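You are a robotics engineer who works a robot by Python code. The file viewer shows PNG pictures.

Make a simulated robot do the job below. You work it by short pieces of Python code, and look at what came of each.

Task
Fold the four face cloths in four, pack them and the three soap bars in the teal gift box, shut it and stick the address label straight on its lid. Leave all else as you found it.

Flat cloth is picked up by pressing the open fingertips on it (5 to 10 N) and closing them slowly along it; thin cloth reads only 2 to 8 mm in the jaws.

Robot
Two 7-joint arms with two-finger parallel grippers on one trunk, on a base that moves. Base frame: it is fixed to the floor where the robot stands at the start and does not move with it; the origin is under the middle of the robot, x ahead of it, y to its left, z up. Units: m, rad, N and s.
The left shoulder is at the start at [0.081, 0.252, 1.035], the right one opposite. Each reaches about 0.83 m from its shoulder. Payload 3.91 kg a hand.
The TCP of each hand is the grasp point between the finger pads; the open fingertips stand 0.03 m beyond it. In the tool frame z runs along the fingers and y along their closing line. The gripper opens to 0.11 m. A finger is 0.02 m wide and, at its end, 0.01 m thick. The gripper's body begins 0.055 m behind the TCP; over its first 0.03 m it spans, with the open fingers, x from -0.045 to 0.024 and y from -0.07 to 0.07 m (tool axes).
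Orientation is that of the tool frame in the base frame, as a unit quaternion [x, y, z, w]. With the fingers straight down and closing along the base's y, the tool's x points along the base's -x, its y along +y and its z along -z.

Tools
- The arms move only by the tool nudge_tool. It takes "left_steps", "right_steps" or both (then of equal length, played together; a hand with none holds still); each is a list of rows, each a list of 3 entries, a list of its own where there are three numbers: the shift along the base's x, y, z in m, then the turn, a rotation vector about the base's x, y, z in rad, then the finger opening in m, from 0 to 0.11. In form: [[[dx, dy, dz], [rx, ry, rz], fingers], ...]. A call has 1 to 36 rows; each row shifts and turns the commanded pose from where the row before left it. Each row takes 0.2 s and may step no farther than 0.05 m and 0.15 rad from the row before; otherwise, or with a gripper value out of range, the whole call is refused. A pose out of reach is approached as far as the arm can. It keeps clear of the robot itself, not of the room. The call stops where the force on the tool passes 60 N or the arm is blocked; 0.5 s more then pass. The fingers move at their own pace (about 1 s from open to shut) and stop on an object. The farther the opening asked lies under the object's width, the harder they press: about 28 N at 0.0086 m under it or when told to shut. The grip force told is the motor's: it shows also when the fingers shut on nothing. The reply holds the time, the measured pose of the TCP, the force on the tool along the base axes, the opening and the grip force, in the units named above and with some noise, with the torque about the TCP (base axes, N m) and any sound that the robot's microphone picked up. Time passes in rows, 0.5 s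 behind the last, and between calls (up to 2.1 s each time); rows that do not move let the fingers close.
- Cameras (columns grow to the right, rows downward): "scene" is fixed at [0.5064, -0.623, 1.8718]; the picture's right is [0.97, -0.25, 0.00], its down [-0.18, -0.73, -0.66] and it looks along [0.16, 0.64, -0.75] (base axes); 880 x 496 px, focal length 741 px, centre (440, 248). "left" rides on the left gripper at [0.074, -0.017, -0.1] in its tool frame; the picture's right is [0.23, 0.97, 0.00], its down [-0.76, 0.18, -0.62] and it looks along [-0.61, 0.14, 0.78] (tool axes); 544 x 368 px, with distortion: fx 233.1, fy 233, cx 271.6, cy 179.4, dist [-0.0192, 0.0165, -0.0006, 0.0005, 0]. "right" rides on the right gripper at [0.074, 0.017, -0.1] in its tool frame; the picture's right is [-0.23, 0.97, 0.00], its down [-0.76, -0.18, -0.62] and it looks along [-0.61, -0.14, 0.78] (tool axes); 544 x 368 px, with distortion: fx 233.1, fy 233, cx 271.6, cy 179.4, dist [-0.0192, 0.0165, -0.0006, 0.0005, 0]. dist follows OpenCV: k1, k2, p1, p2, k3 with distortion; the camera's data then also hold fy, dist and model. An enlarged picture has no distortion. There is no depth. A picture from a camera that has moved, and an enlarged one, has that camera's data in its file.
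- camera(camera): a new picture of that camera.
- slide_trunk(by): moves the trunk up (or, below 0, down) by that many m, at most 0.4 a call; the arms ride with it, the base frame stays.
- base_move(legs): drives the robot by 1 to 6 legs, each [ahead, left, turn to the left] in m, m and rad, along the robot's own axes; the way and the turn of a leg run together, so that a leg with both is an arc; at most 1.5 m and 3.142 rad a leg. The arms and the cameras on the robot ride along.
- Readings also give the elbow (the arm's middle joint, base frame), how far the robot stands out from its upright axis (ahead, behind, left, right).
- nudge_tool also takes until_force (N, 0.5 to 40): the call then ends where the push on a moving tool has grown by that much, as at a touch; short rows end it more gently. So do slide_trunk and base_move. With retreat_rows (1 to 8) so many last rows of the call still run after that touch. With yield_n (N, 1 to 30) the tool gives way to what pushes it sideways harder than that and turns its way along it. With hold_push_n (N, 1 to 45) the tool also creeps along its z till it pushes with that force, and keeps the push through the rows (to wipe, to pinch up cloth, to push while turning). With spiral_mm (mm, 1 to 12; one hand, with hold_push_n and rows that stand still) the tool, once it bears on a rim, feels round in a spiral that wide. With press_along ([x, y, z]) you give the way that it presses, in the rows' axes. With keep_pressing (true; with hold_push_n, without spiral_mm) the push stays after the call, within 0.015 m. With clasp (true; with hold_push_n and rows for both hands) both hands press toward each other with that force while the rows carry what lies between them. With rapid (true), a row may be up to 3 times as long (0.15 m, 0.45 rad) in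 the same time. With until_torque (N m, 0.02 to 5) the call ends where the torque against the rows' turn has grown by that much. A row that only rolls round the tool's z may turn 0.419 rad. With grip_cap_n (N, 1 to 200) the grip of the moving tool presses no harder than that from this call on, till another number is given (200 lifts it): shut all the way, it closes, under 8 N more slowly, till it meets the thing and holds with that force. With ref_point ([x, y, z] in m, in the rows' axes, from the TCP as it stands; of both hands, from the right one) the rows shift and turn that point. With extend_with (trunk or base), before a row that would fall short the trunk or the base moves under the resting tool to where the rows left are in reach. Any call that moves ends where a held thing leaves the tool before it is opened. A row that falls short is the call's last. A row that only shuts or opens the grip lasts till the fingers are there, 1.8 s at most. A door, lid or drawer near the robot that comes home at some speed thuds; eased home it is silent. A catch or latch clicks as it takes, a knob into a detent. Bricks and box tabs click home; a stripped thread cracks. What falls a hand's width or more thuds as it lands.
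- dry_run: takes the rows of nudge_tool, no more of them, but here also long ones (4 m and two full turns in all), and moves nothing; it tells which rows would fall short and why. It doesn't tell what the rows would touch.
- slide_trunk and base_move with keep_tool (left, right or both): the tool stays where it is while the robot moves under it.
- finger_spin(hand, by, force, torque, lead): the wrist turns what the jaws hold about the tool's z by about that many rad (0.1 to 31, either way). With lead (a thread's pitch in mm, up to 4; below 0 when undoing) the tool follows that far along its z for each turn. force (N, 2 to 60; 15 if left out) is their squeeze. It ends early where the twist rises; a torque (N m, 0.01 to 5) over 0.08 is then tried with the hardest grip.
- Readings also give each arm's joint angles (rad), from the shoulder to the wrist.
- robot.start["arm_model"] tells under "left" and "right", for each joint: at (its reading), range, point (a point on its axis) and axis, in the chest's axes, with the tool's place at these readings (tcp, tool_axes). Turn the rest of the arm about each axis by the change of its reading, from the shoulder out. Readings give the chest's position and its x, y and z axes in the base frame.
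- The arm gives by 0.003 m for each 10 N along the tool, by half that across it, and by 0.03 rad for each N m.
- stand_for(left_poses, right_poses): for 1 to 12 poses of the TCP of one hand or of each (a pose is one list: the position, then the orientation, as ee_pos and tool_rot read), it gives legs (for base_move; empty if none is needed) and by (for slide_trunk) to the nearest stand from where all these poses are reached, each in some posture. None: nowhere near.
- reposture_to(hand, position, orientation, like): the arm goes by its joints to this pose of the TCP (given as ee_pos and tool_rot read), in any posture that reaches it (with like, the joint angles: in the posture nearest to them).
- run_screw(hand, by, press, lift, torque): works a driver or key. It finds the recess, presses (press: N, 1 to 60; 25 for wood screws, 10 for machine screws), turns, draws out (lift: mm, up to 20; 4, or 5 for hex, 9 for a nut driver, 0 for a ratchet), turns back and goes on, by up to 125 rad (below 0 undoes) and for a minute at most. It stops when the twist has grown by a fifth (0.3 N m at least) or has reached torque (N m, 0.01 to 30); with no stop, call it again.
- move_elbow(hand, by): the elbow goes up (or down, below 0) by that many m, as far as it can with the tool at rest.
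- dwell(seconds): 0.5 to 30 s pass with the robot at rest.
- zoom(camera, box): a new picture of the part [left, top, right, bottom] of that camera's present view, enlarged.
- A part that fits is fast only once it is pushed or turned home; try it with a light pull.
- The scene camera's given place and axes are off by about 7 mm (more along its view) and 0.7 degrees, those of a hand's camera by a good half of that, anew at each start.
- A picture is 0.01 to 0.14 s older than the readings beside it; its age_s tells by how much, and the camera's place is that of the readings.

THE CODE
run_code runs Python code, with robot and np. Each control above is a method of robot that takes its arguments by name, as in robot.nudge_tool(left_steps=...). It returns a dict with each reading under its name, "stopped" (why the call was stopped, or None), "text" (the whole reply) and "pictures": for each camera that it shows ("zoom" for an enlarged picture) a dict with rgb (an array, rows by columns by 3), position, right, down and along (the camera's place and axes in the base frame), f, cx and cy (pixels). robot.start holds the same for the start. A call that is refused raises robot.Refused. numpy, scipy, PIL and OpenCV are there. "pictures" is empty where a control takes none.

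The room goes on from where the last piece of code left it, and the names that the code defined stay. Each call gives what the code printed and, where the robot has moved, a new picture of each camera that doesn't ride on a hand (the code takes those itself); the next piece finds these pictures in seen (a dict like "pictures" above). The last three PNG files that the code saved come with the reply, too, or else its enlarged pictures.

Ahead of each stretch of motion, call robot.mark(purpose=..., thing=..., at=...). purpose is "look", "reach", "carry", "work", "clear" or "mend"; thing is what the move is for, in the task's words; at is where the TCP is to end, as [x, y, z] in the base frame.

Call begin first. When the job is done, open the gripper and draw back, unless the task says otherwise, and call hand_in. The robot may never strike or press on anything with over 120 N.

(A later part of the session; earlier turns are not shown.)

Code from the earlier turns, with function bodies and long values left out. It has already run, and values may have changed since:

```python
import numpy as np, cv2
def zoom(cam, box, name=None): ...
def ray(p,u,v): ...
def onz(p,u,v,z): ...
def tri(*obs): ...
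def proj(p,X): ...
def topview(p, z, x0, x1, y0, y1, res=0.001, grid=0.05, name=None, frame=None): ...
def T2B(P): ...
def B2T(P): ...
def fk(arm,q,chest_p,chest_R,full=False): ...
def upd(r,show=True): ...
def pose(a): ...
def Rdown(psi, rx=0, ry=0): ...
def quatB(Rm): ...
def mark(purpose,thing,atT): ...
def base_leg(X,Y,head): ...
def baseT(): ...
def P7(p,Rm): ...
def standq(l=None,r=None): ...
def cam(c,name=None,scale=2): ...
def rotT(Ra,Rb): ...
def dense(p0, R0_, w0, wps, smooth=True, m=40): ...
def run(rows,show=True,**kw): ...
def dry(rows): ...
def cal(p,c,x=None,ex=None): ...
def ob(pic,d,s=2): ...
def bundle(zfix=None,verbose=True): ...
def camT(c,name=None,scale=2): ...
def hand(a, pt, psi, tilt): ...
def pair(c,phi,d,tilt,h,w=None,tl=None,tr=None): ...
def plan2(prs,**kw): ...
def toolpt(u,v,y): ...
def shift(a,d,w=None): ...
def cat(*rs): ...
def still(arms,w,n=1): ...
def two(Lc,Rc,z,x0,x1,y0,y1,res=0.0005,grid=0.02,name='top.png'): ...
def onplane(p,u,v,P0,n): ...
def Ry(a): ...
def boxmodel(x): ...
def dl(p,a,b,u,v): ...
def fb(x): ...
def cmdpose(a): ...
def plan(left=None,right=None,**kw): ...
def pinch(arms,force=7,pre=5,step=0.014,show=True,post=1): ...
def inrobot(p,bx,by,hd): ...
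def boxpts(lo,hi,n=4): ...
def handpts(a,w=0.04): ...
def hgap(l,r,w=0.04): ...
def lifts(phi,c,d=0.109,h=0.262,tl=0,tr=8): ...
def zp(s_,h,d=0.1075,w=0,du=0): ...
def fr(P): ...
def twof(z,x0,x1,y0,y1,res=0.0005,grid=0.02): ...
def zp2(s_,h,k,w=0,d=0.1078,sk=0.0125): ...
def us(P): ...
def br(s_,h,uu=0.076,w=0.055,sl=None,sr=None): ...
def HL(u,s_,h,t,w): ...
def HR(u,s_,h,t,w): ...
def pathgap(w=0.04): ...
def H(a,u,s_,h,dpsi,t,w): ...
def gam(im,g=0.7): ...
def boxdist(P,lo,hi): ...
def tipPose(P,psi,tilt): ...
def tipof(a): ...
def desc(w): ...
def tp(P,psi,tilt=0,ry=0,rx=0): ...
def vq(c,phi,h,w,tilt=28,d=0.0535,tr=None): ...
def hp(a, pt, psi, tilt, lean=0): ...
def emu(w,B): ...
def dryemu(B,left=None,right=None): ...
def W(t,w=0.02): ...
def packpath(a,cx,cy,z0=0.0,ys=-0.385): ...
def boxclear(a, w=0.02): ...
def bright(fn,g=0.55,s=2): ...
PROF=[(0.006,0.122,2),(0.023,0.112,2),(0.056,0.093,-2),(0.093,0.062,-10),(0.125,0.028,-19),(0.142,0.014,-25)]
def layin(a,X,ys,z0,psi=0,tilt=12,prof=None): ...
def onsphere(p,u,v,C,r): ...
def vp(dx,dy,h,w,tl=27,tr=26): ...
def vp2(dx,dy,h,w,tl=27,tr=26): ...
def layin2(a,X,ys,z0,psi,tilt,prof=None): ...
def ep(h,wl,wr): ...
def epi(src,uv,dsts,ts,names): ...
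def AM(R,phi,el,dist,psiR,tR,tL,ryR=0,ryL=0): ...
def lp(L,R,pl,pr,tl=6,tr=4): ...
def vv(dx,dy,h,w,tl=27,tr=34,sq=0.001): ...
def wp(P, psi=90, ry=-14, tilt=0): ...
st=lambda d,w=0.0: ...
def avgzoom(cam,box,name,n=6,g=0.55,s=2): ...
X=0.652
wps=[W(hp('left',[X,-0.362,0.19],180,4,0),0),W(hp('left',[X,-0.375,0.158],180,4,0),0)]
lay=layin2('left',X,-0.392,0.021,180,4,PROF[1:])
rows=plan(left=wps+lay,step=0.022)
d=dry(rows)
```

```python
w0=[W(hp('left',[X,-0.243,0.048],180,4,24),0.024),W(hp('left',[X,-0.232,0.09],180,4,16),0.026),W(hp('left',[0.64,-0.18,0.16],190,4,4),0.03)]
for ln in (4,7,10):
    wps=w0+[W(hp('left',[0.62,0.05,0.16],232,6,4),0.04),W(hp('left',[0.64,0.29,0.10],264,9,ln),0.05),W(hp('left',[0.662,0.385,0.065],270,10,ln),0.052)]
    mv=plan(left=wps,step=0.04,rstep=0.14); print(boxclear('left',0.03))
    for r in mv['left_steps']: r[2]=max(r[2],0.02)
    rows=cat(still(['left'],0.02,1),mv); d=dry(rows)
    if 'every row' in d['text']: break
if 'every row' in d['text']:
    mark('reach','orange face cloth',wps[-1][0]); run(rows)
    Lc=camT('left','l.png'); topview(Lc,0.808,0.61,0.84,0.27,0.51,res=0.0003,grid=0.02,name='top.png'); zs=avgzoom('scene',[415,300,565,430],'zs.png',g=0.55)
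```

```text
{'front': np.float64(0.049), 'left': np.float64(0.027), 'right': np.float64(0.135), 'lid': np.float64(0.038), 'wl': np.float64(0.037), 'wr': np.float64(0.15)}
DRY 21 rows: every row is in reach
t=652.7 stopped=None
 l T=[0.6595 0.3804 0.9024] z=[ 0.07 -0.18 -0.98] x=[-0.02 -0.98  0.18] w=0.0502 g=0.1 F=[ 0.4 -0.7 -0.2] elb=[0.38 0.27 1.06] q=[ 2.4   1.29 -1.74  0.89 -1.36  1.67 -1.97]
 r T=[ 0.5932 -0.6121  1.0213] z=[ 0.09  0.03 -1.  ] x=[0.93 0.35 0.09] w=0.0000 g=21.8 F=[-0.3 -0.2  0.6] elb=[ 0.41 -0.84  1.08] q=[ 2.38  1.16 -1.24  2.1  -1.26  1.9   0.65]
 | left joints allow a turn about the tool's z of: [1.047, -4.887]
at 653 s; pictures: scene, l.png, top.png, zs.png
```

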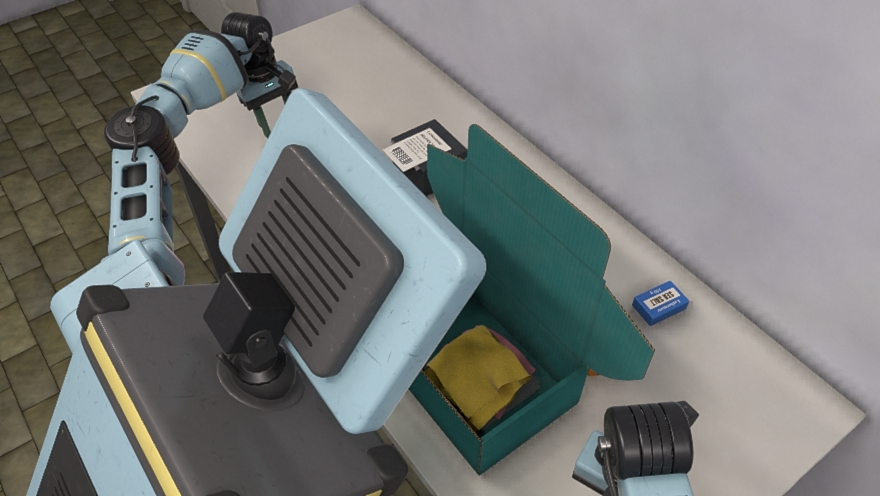

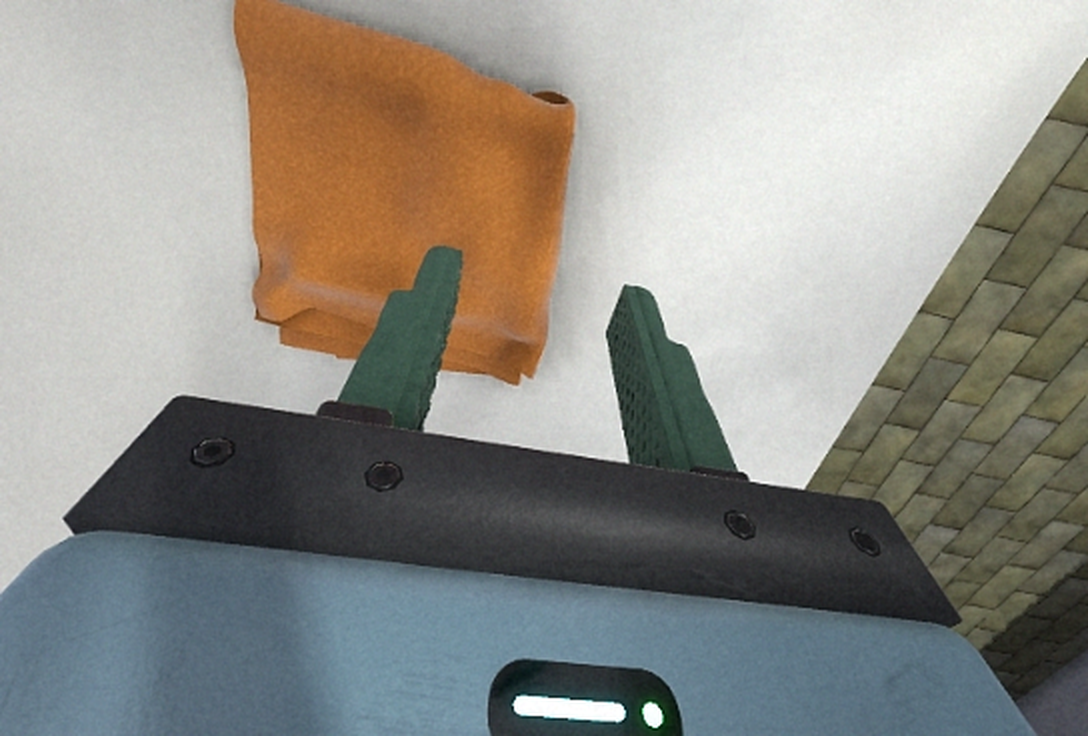

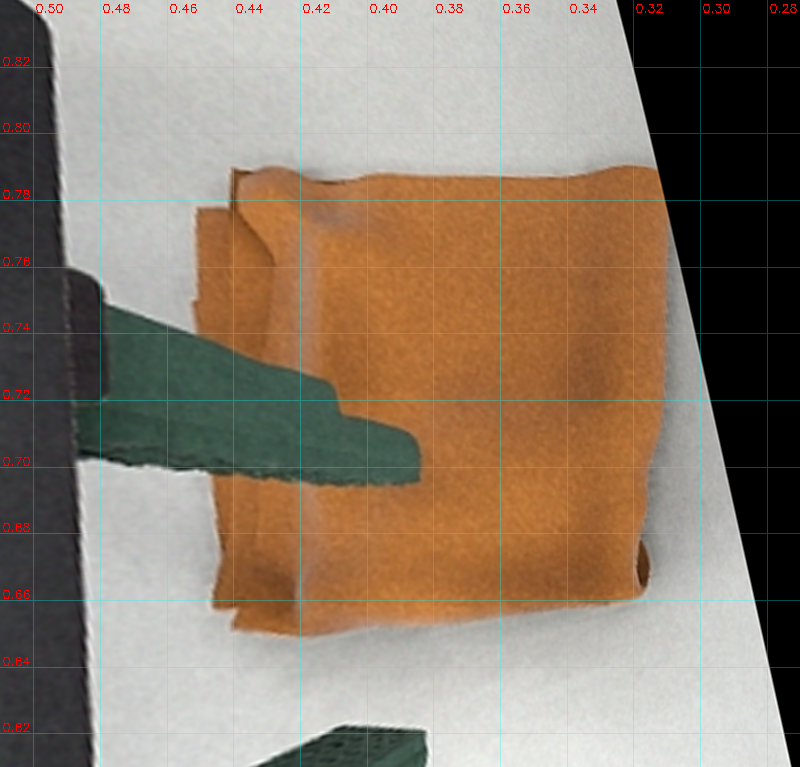

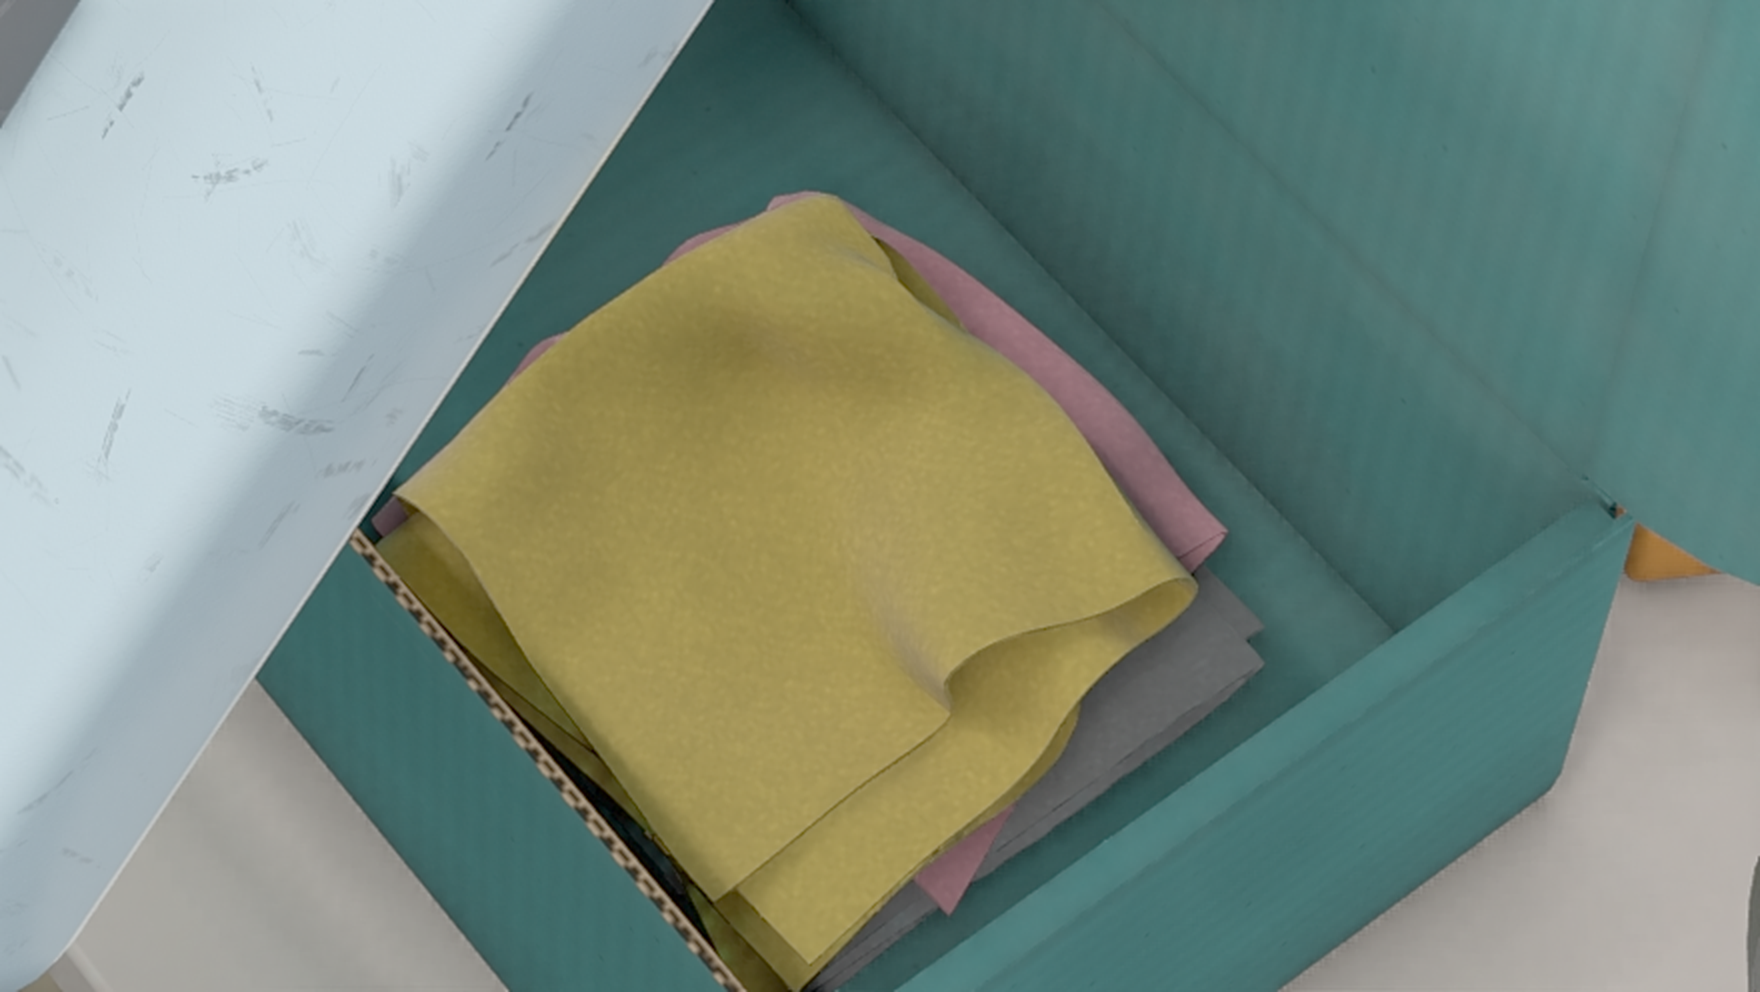

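```python
g=hp('left',[0.6645,0.390,0.006],274,9,3)
rows=plan(left=[W(hp('left',[0.6645,0.389,0.035],274,9,3),0.054),W(g,0.054)],step=0.02); d=dry(rows)
if 'every row' in d['text']:
    mark('reach','orange face cloth',g[0]); run(rows,show=False)
    camT('left','l0.png')
    mark('work','orange face cloth',g[0]); pinch(['left'],force=6,step=0.009,pre=5)
    Lc=camT('left','l.png')
```

```text
DRY 4 rows: every row is in reach
t=657.4 stopped=None
 l T=[0.6637 0.3851 0.8383] z=[ 0.07 -0.15 -0.99] x=[ 0.07 -0.99  0.15] w=0.0038 g=28.0 F=[-0.7 -0.1  6. ] elb=[0.38 0.27 1.04] q=[ 2.28  1.28 -1.82  0.88 -1.3   1.49 -1.92]
 r T=[ 0.5928 -0.6125  1.0213] z=[ 0.09  0.03 -1.  ] x=[0.93 0.35 0.09] w=0.0000 g=21.2 F=[-0.2 -0.3  0.5] elb=[ 0.41 -0.84  1.08] q=[ 2.36  1.16 -1.23  2.1  -1.27  1.9   0.66]
 | left joints allow a turn about the tool's z of: [1.047, -4.887]
at 657 s; pictures: scene, l0.png, l.png
```

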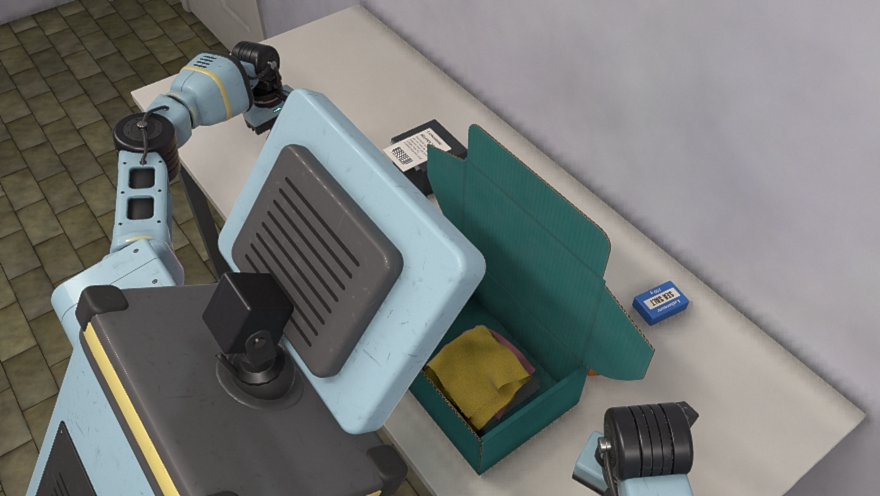

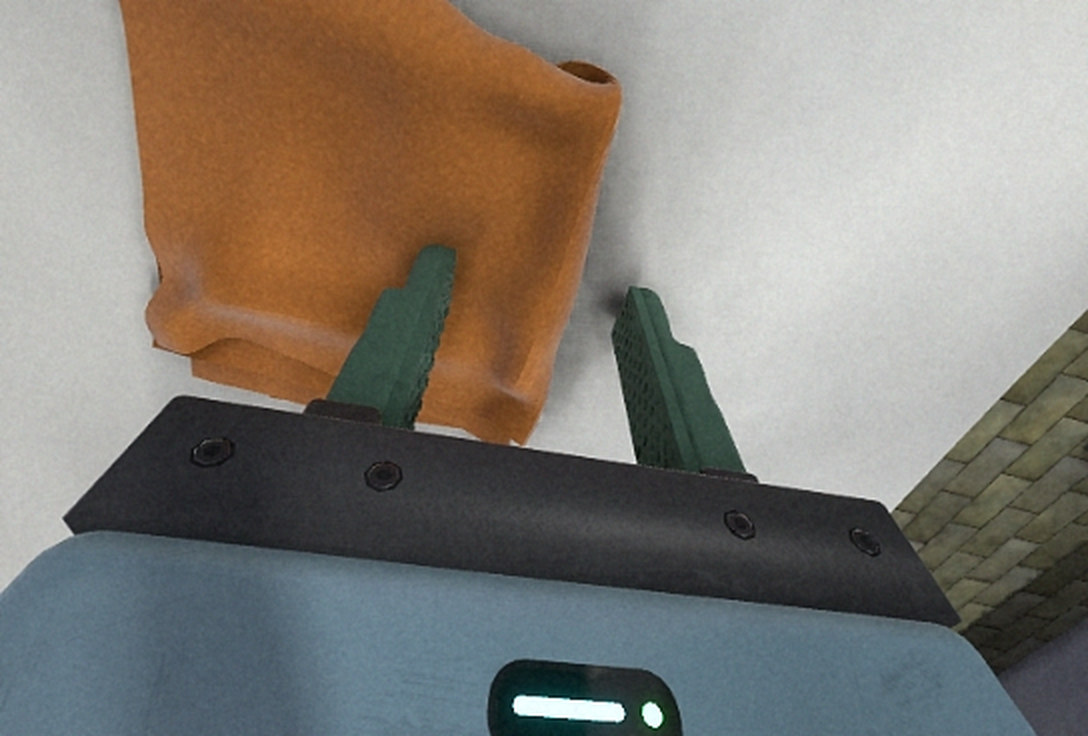

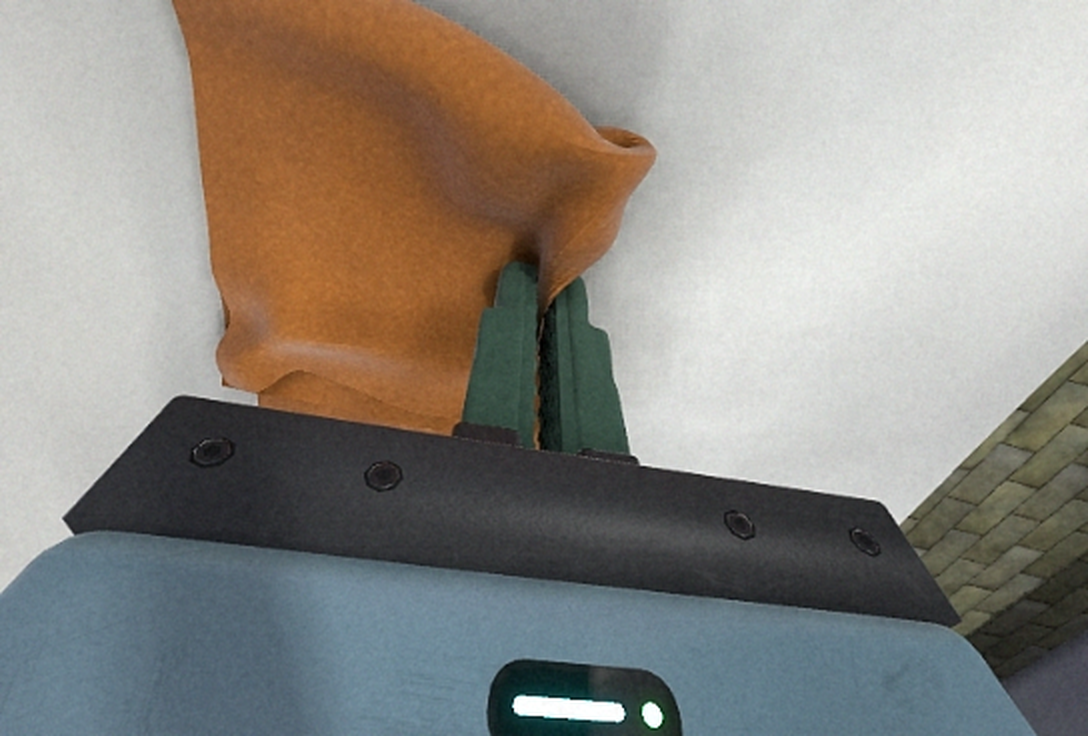

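```python
wps=[W(hp('left',[0.669,0.386,0.025],274,9,3),0),W(hp('left',[0.682,0.365,0.08],275,9,2),0),W(hp('left',[0.68,0.30,0.135],281,9,0),0),W(hp('left',[0.66,0.2,0.165],292,9,0),0)]
rows=plan(left=wps,step=0.025); d=dry(rows)
if 'every row' in d['text']:
    mark('carry','orange face cloth',[0.645,-0.23,0.88]); run(rows)
    Lc=camT('left','l.png')
```

```text
DRY 13 rows: every row is in reach
t=660.5 stopped=None
 l T=[0.6609 0.1961 1.002 ] z=[ 0.06 -0.15 -0.99] x=[ 0.37 -0.92  0.16] w=0.0038 g=27.7 F=[ 0.3 -0.4 -0.4] elb=[0.36 0.27 1.09] q=[ 2.61  1.31 -1.68  1.56 -1.33  1.81 -0.89]
 r T=[ 0.5932 -0.612   1.0212] z=[ 0.09  0.03 -1.  ] x=[0.93 0.35 0.09] w=0.0000 g=21.5 F=[-0.2 -0.2  0.7] elb=[ 0.41 -0.84  1.08] q=[ 2.36  1.16 -1.23  2.1  -1.27  1.9   0.65]
 | left joints allow a turn about the tool's z of: [2.094, -3.84]
at 660 s; pictures: scene, l.png
```

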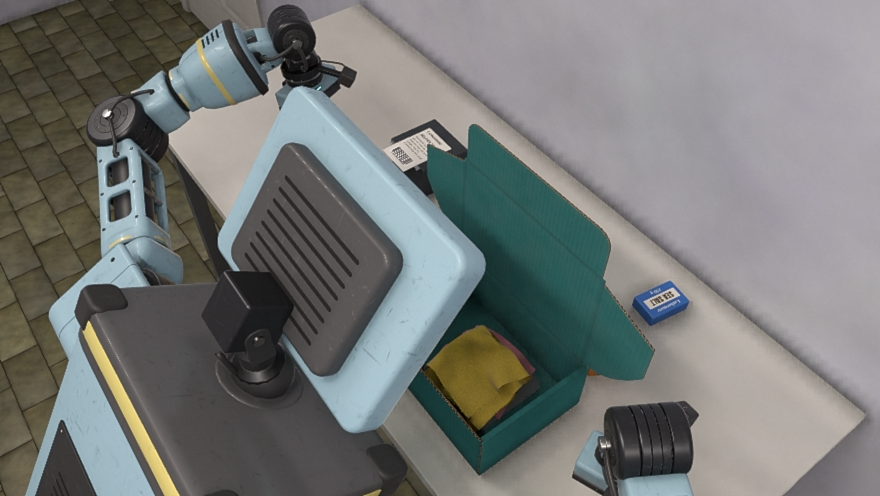

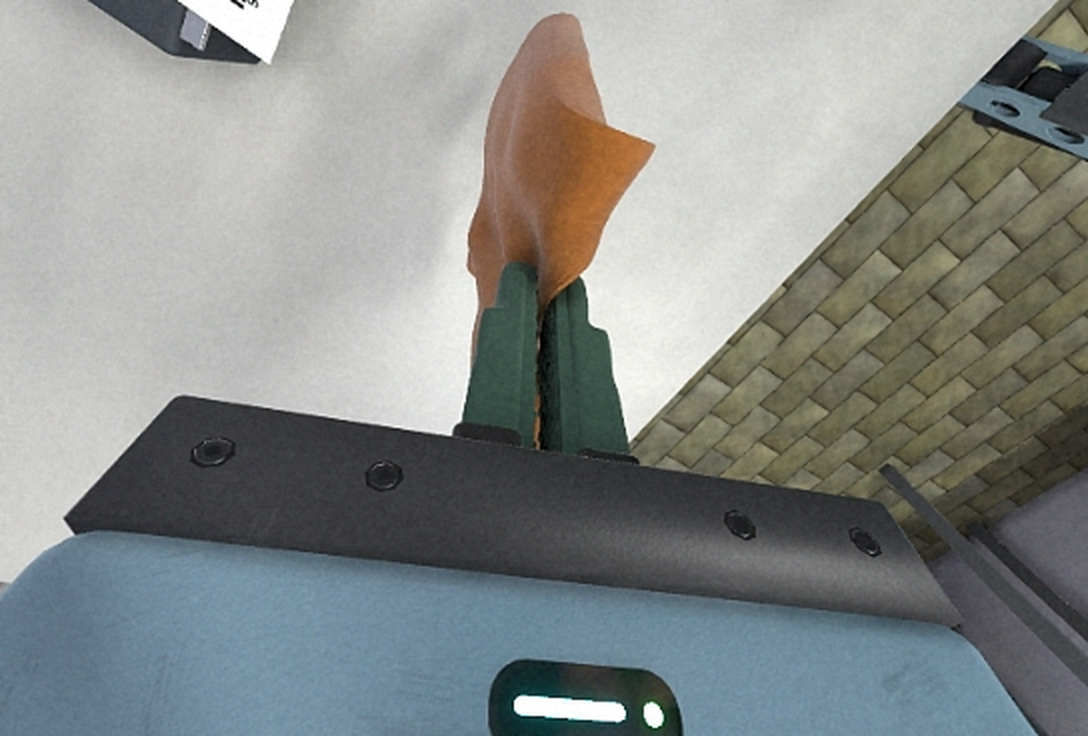

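```python
wps=[W(hp('left',[0.64,0.06,0.245],315,10,0),0),W(hp('left',[0.638,-0.09,0.272],342,11,0),0),W(hp('left',[0.642,-0.22,0.268],357,11,0),0),W(hp('left',[0.644,-0.32,0.235],360,11,0),0)]
rows=plan(left=wps,step=0.034,rstep=0.12); d=dry(rows); print(boxclear('left',0.005))
X=0.644
w2=[W(hp('left',[X,-0.362,0.20],360,11,0),0),W(hp('left',[X,-0.375,0.17],360,11,0),0)]+layin2('left',X,-0.392,0.034,0,11,PROF[1:])
d2=dry(plan(left=wps+w2,step=0.04)); print(boxclear('left',0.005))
if 'every row' in d['text'] and 'every row' in d2['text']:
    run(rows)
    Lc=camT('left','l.png'); bright('l.png',0.7,1); zs=avgzoom('scene',[420,250,590,430],'zs.png',g=0.6,s=2)
```

```text
DRY 18 rows: every row is in reach
{'front': np.float64(0.16), 'left': np.float64(0.169), 'right': np.float64(0.153), 'lid': np.float64(0.024), 'wl': np.float64(0.087), 'wr': np.float64(0.111)}
DRY 22 rows: every row is in reach
{'front': np.float64(0.037), 'left': np.float64(0.032), 'right': np.float64(0.052), 'lid': np.float64(0.021), 'wl': np.float64(0.045), 'wr': np.float64(0.055)}
t=666.0 stopped=None
 l T=[ 0.6487 -0.32    1.0727] z=[ 0.19 -0.01 -0.98] x=[ 0.98 -0.    0.19] w=0.0038 g=27.9 F=[ 0.1 -0.6 -0.2] elb=[ 0.54 -0.02  1.21] q=[ 2.71  0.16 -1.56  1.55 -1.22  1.64  1.41]
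 r T=[ 0.5933 -0.6118  1.0212] z=[ 0.09  0.03 -1.  ] x=[0.93 0.35 0.09] w=0.0000 g=22.2 F=[-0.5  0.   0.5] elb=[ 0.41 -0.84  1.08] q=[ 2.36  1.16 -1.23  2.1  -1.27  1.91  0.66]
 | left joints allow a turn about the tool's z of: [4.363, -1.571]
at 666 s; pictures: scene, l.png, zs.png
```

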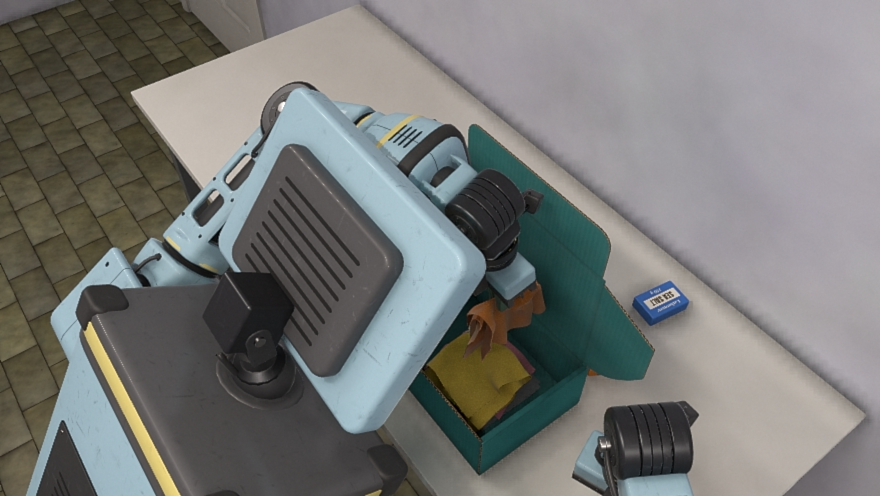

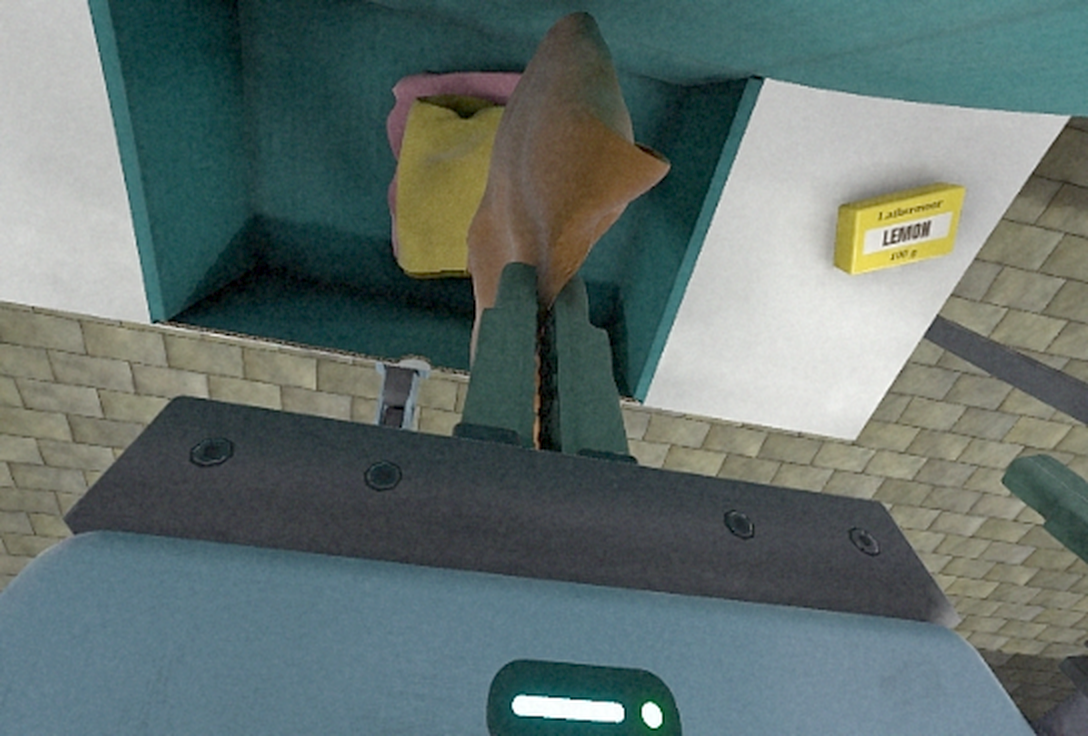

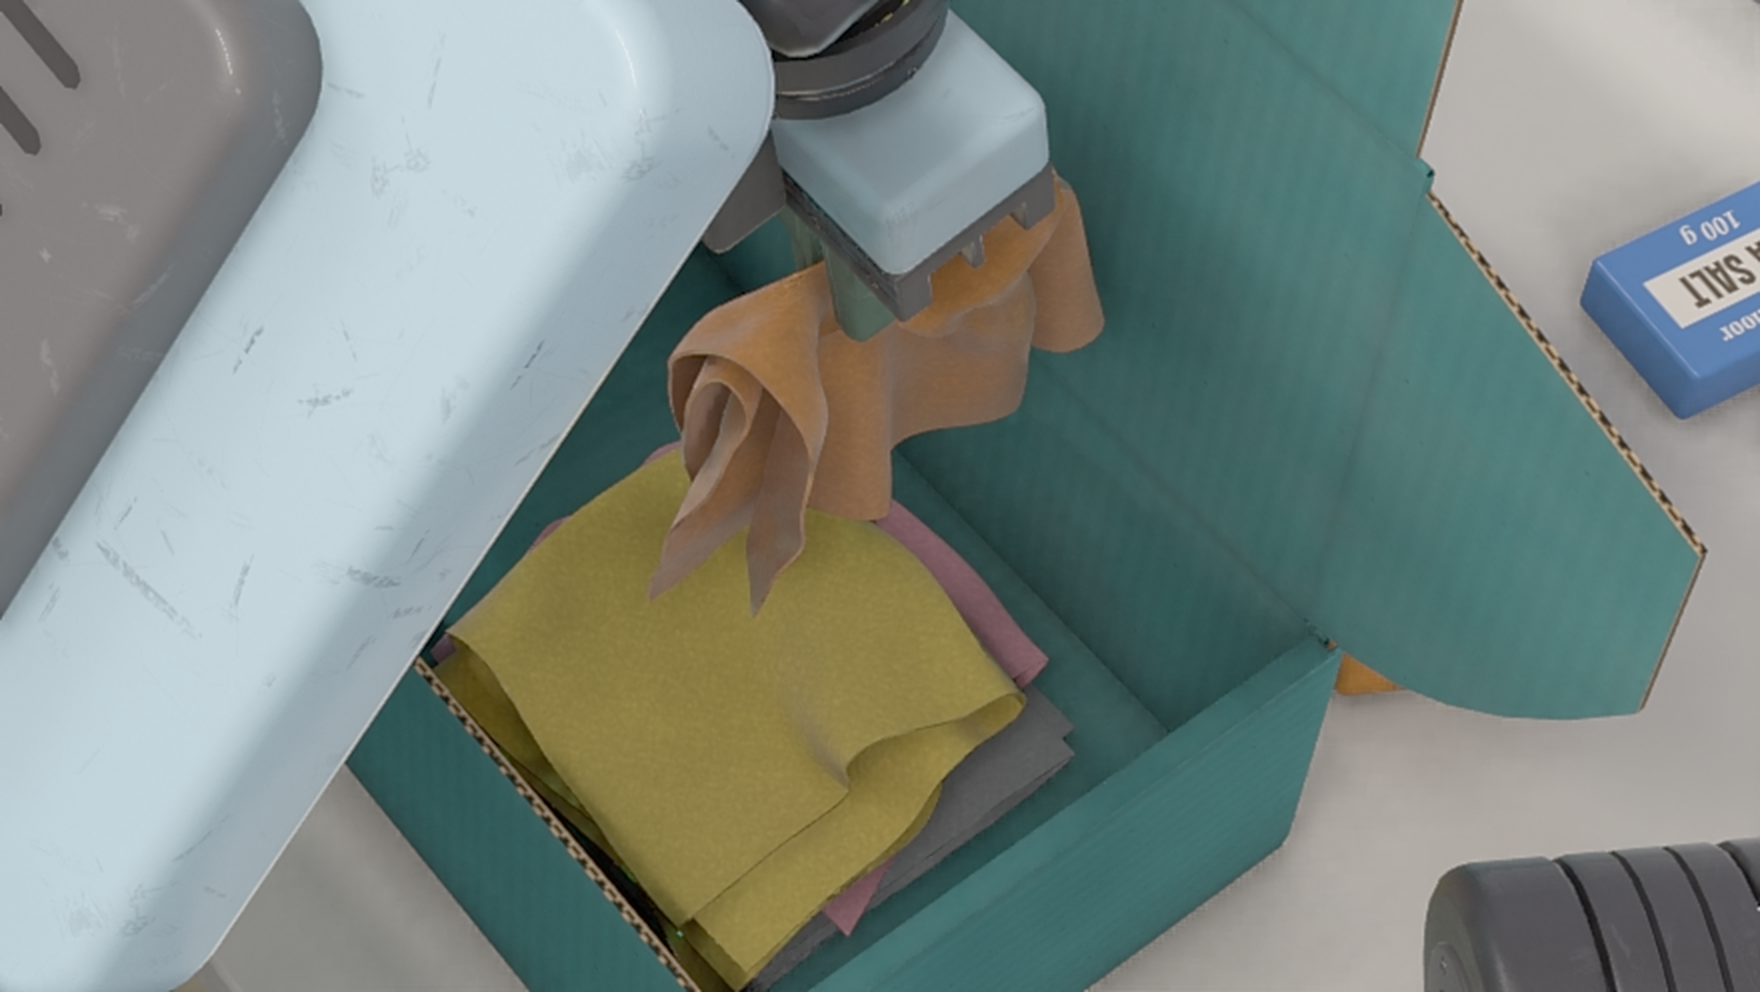

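```python
G=tipof('left'); print(G)
for nm,uv in (('c1',(650,598)),('c2',(755,612)),('k',(803,545)),('h1',(885,517)),('h2',(900,440)),('h3',(1015,408)),('h4',(1075,350)),('bulge',(930,335))):
    print(nm,[np.round(onplane(zs,uv[0]/2,uv[1]/2,(0,y,0),(0,1,0))-G,3) for y in (-0.30,-0.32,-0.34)])
print('yellow top',onz(zs,1020/2,700/2,0.835),onz(zs,845/2,790/2,0.835),onz(zs,690/2,918/2,0.83))
Lz=cal(zoom('left',[180,0,360,190]),'left')
print(tri((zs,447/2,635/2),(Lc,402/2,268/2)), tri((zs,680/2,445/2),(Lc,415/2,99/2)))
```

```text
[ 0.6545 -0.3202  1.0433]
c1 [array([-0.044,  0.02 , -0.125]), array([-0.061,  0.   , -0.084]), array([-0.078, -0.02 , -0.043])]
c2 [array([-0.005,  0.02 , -0.17 ]), array([-0.024,  0.   , -0.126]), array([-0.042, -0.02 , -0.083])]
k [array([ 0.011,  0.02 , -0.15 ]), array([-0.008,  0.   , -0.107]), array([-0.027, -0.02 , -0.065])]
h1 [array([ 0.042,  0.02 , -0.164]), array([ 0.022,  0.   , -0.12 ]), array([ 0.001, -0.02 , -0.077])]
h2 [array([ 0.044,  0.02 , -0.126]), array([ 0.024,  0.   , -0.085]), array([ 0.003, -0.02 , -0.043])]
h3 [array([ 0.089,  0.02 , -0.149]), array([ 0.067,  0.   , -0.107]), array([ 0.045, -0.02 , -0.064])]
h4 [array([ 0.111,  0.02 , -0.138]), array([ 0.088,  0.   , -0.096]), array([ 0.064, -0.02 , -0.054])]
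bulge [array([ 0.051,  0.02 , -0.081]), array([ 0.03 ,  0.   , -0.041]), array([ 0.009, -0.02 , -0.002])]
yellow top [ 0.709  -0.3513  0.835 ] [ 0.6492 -0.3441  0.835 ] [ 0.5904 -0.3478  0.83  ]
(array([ 0.5859, -0.2394,  0.8401]), [0.0019, 0.0019]) (array([ 0.6929, -0.2274,  0.8265]), [0.0109, 0.0109])
at 666 s; pictures: 1028_zoom.png
```

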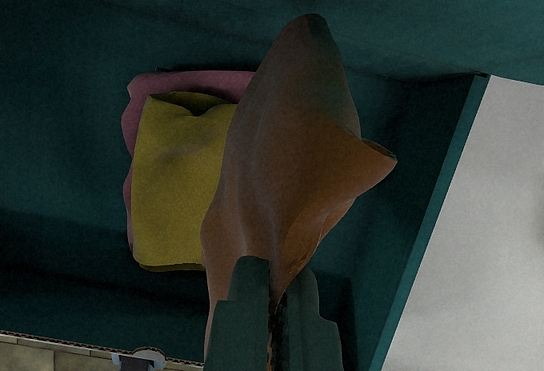

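```python
X=0.639
wps=[W(hp('left',[X,-0.36,0.195],360,11,0),0),W(hp('left',[X,-0.373,0.165],360,11,0),0)]
lay=layin2('left',X,-0.391,0.032,0,11,PROF[1:])
rows=plan(left=wps+lay,step=0.022); d=dry(rows); print(boxclear('left',0.005))
if 'every row' in d['text']:
    mark('carry','orange face cloth',lay[-1][0]); run(rows)
    zl=avgzoom('left',[200,0,440,220],'zl.png',g=0.5)
    zs=avgzoom('scene',[415,300,565,430],'zs.png',g=0.55)
```

```text
DRY 14 rows: every row is in reach
{'front': np.float64(0.032), 'left': np.float64(0.03), 'right': np.float64(0.048), 'lid': np.float64(0.023), 'wl': np.float64(0.047), 'wr': np.float64(0.061)}
t=669.7 stopped=None
 l T=[ 0.6419 -0.235   0.8813] z=[ 0.19 -0.41 -0.89] x=[0.98 0.08 0.17] w=0.0038 g=27.6 F=[ 0.2 -0.9 -0.3] elb=[0.53 0.14 1.08] q=[ 2.32  0.68 -1.71  2.12 -1.64  1.02  1.52]
 r T=[ 0.5931 -0.6122  1.0212] z=[ 0.09  0.03 -1.  ] x=[0.93 0.35 0.09] w=0.0000 g=22.1 F=[-0.5  0.   0.5] elb=[ 0.41 -0.84  1.08] q=[ 2.36  1.16 -1.23  2.1  -1.27  1.9   0.65]
 | left joints allow a turn about the tool's z of: [4.538, -1.396]
at 670 s; pictures: scene, zl.png, zs.png
```

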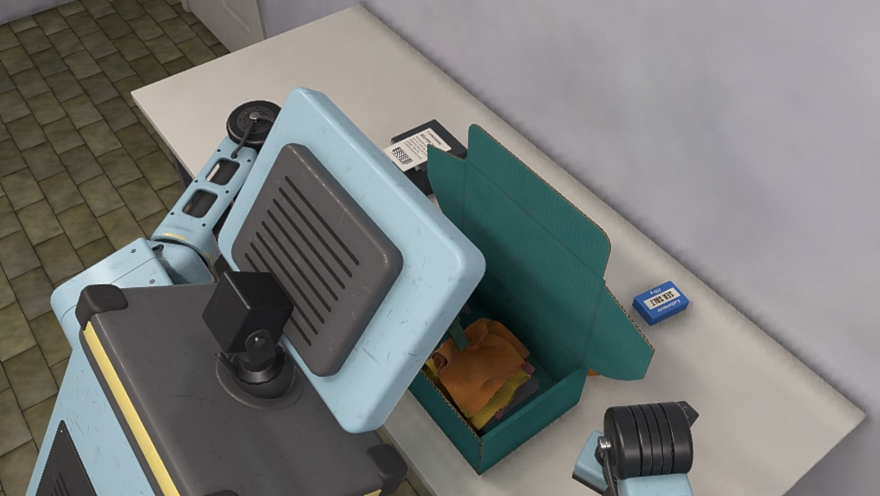

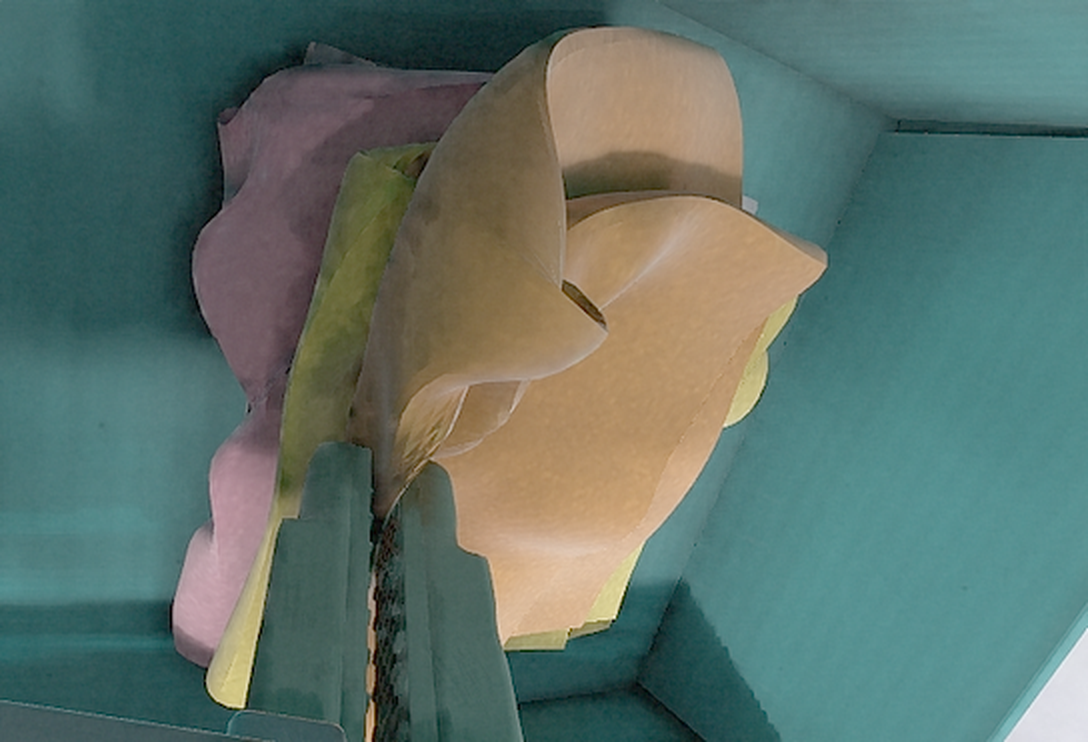

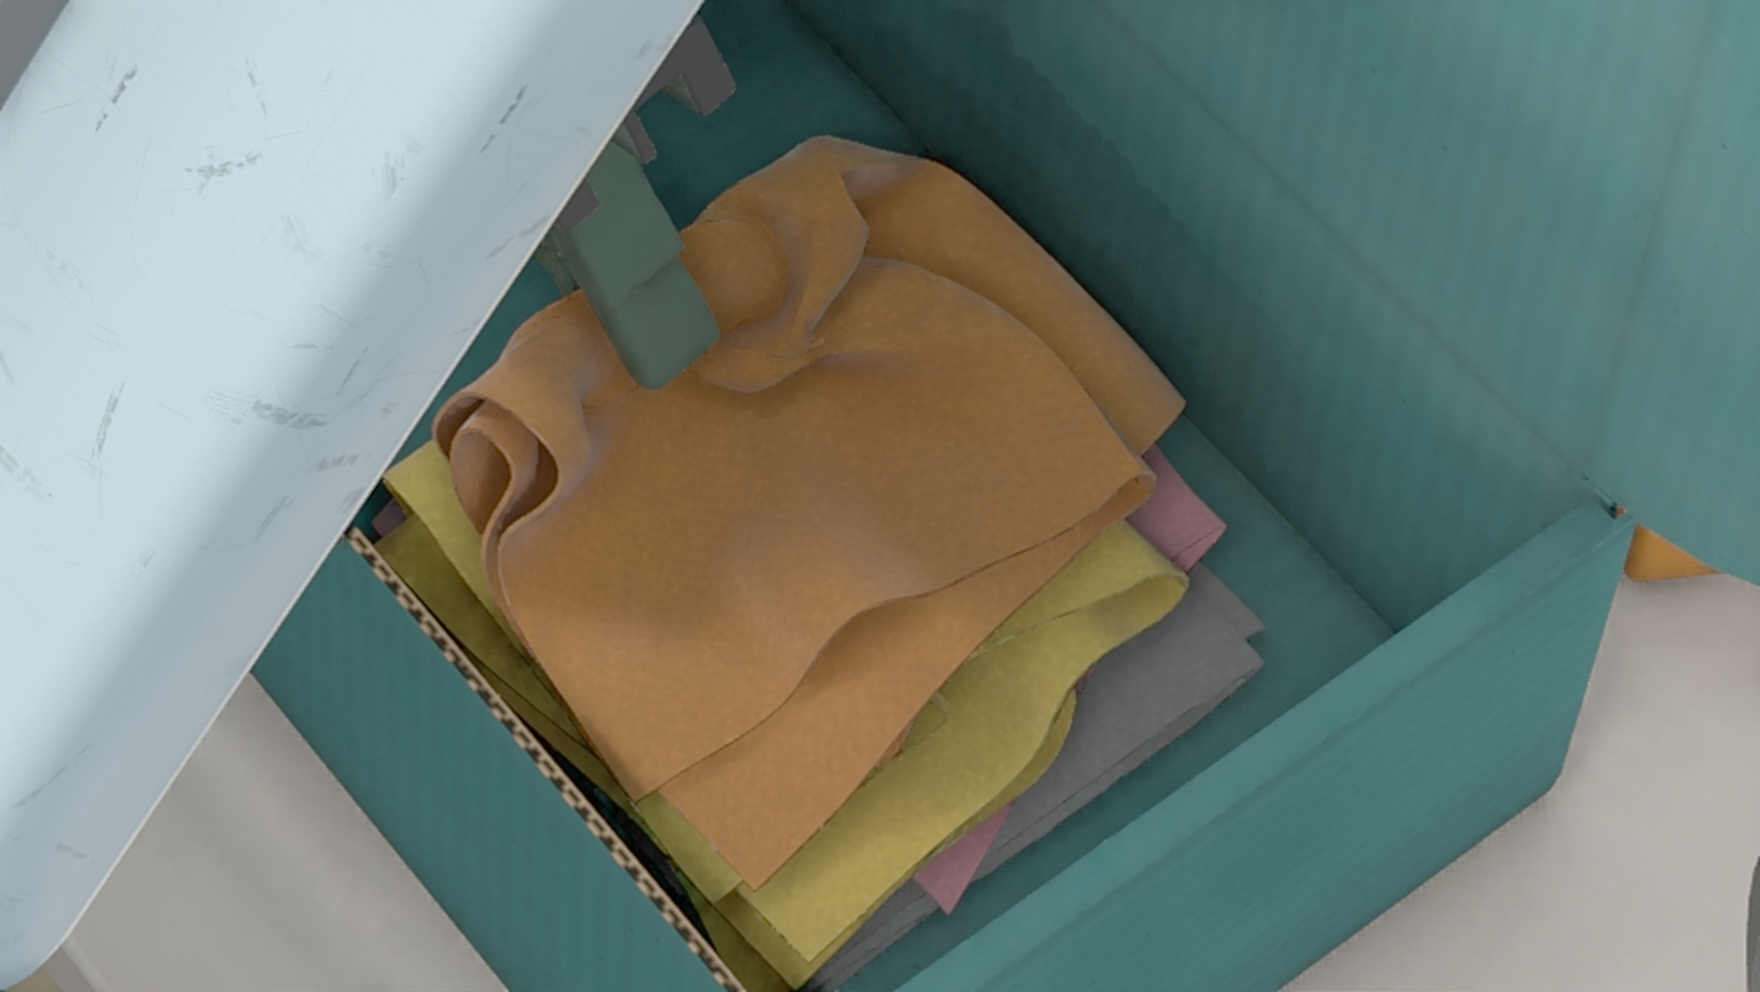

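```python
wps=[W(hp('left',[X,-0.238,0.052],0,11,-25),0.024),W(hp('left',[X,-0.224,0.085],0,11,-18),0.026),W(hp('left',[0.642,-0.225,0.14],0,11,-5),0.026)]
mv=plan(left=wps,step=0.025); print(boxclear('left',0.024))
for r in mv['left_steps']: r[2]=max(r[2],0.022)
rows=cat(still(['left'],0.022,1),mv); d=dry(rows)
if 'every row' in d['text']:
    mark('clear','orange face cloth',wps[-1][0]); run(rows)
    zl=avgzoom('left',[200,0,440,220],'zl.png',g=0.5)
    zs=avgzoom('scene',[415,300,565,430],'zs.png',g=0.55)
```

```text
{'front': np.float64(0.031), 'left': np.float64(0.023), 'right': np.float64(0.14), 'lid': np.float64(0.023), 'wl': np.float64(0.039), 'wr': np.float64(0.152)}
DRY 7 rows: every row is in reach
t=671.8 stopped=None
 l T=[ 0.6462 -0.2228  0.9774] z=[ 0.19 -0.09 -0.98] x=[0.98 0.02 0.19] w=0.0259 g=0.0 F=[ 0.2 -0.3  0.1] elb=[0.54 0.09 1.16] q=[ 2.58  0.52 -1.66  1.96 -1.37  1.43  1.44]
 r T=[ 0.5933 -0.6119  1.0212] z=[ 0.09  0.03 -1.  ] x=[0.93 0.35 0.09] w=0.0000 g=21.4 F=[-0.3  0.   0.6] elb=[ 0.41 -0.84  1.08] q=[ 2.36  1.16 -1.23  2.1  -1.27  1.9   0.65]
 | left joints allow a turn about the tool's z of: [4.363, -1.571]
at 672 s; pictures: scene, zl.png, zs.png
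```

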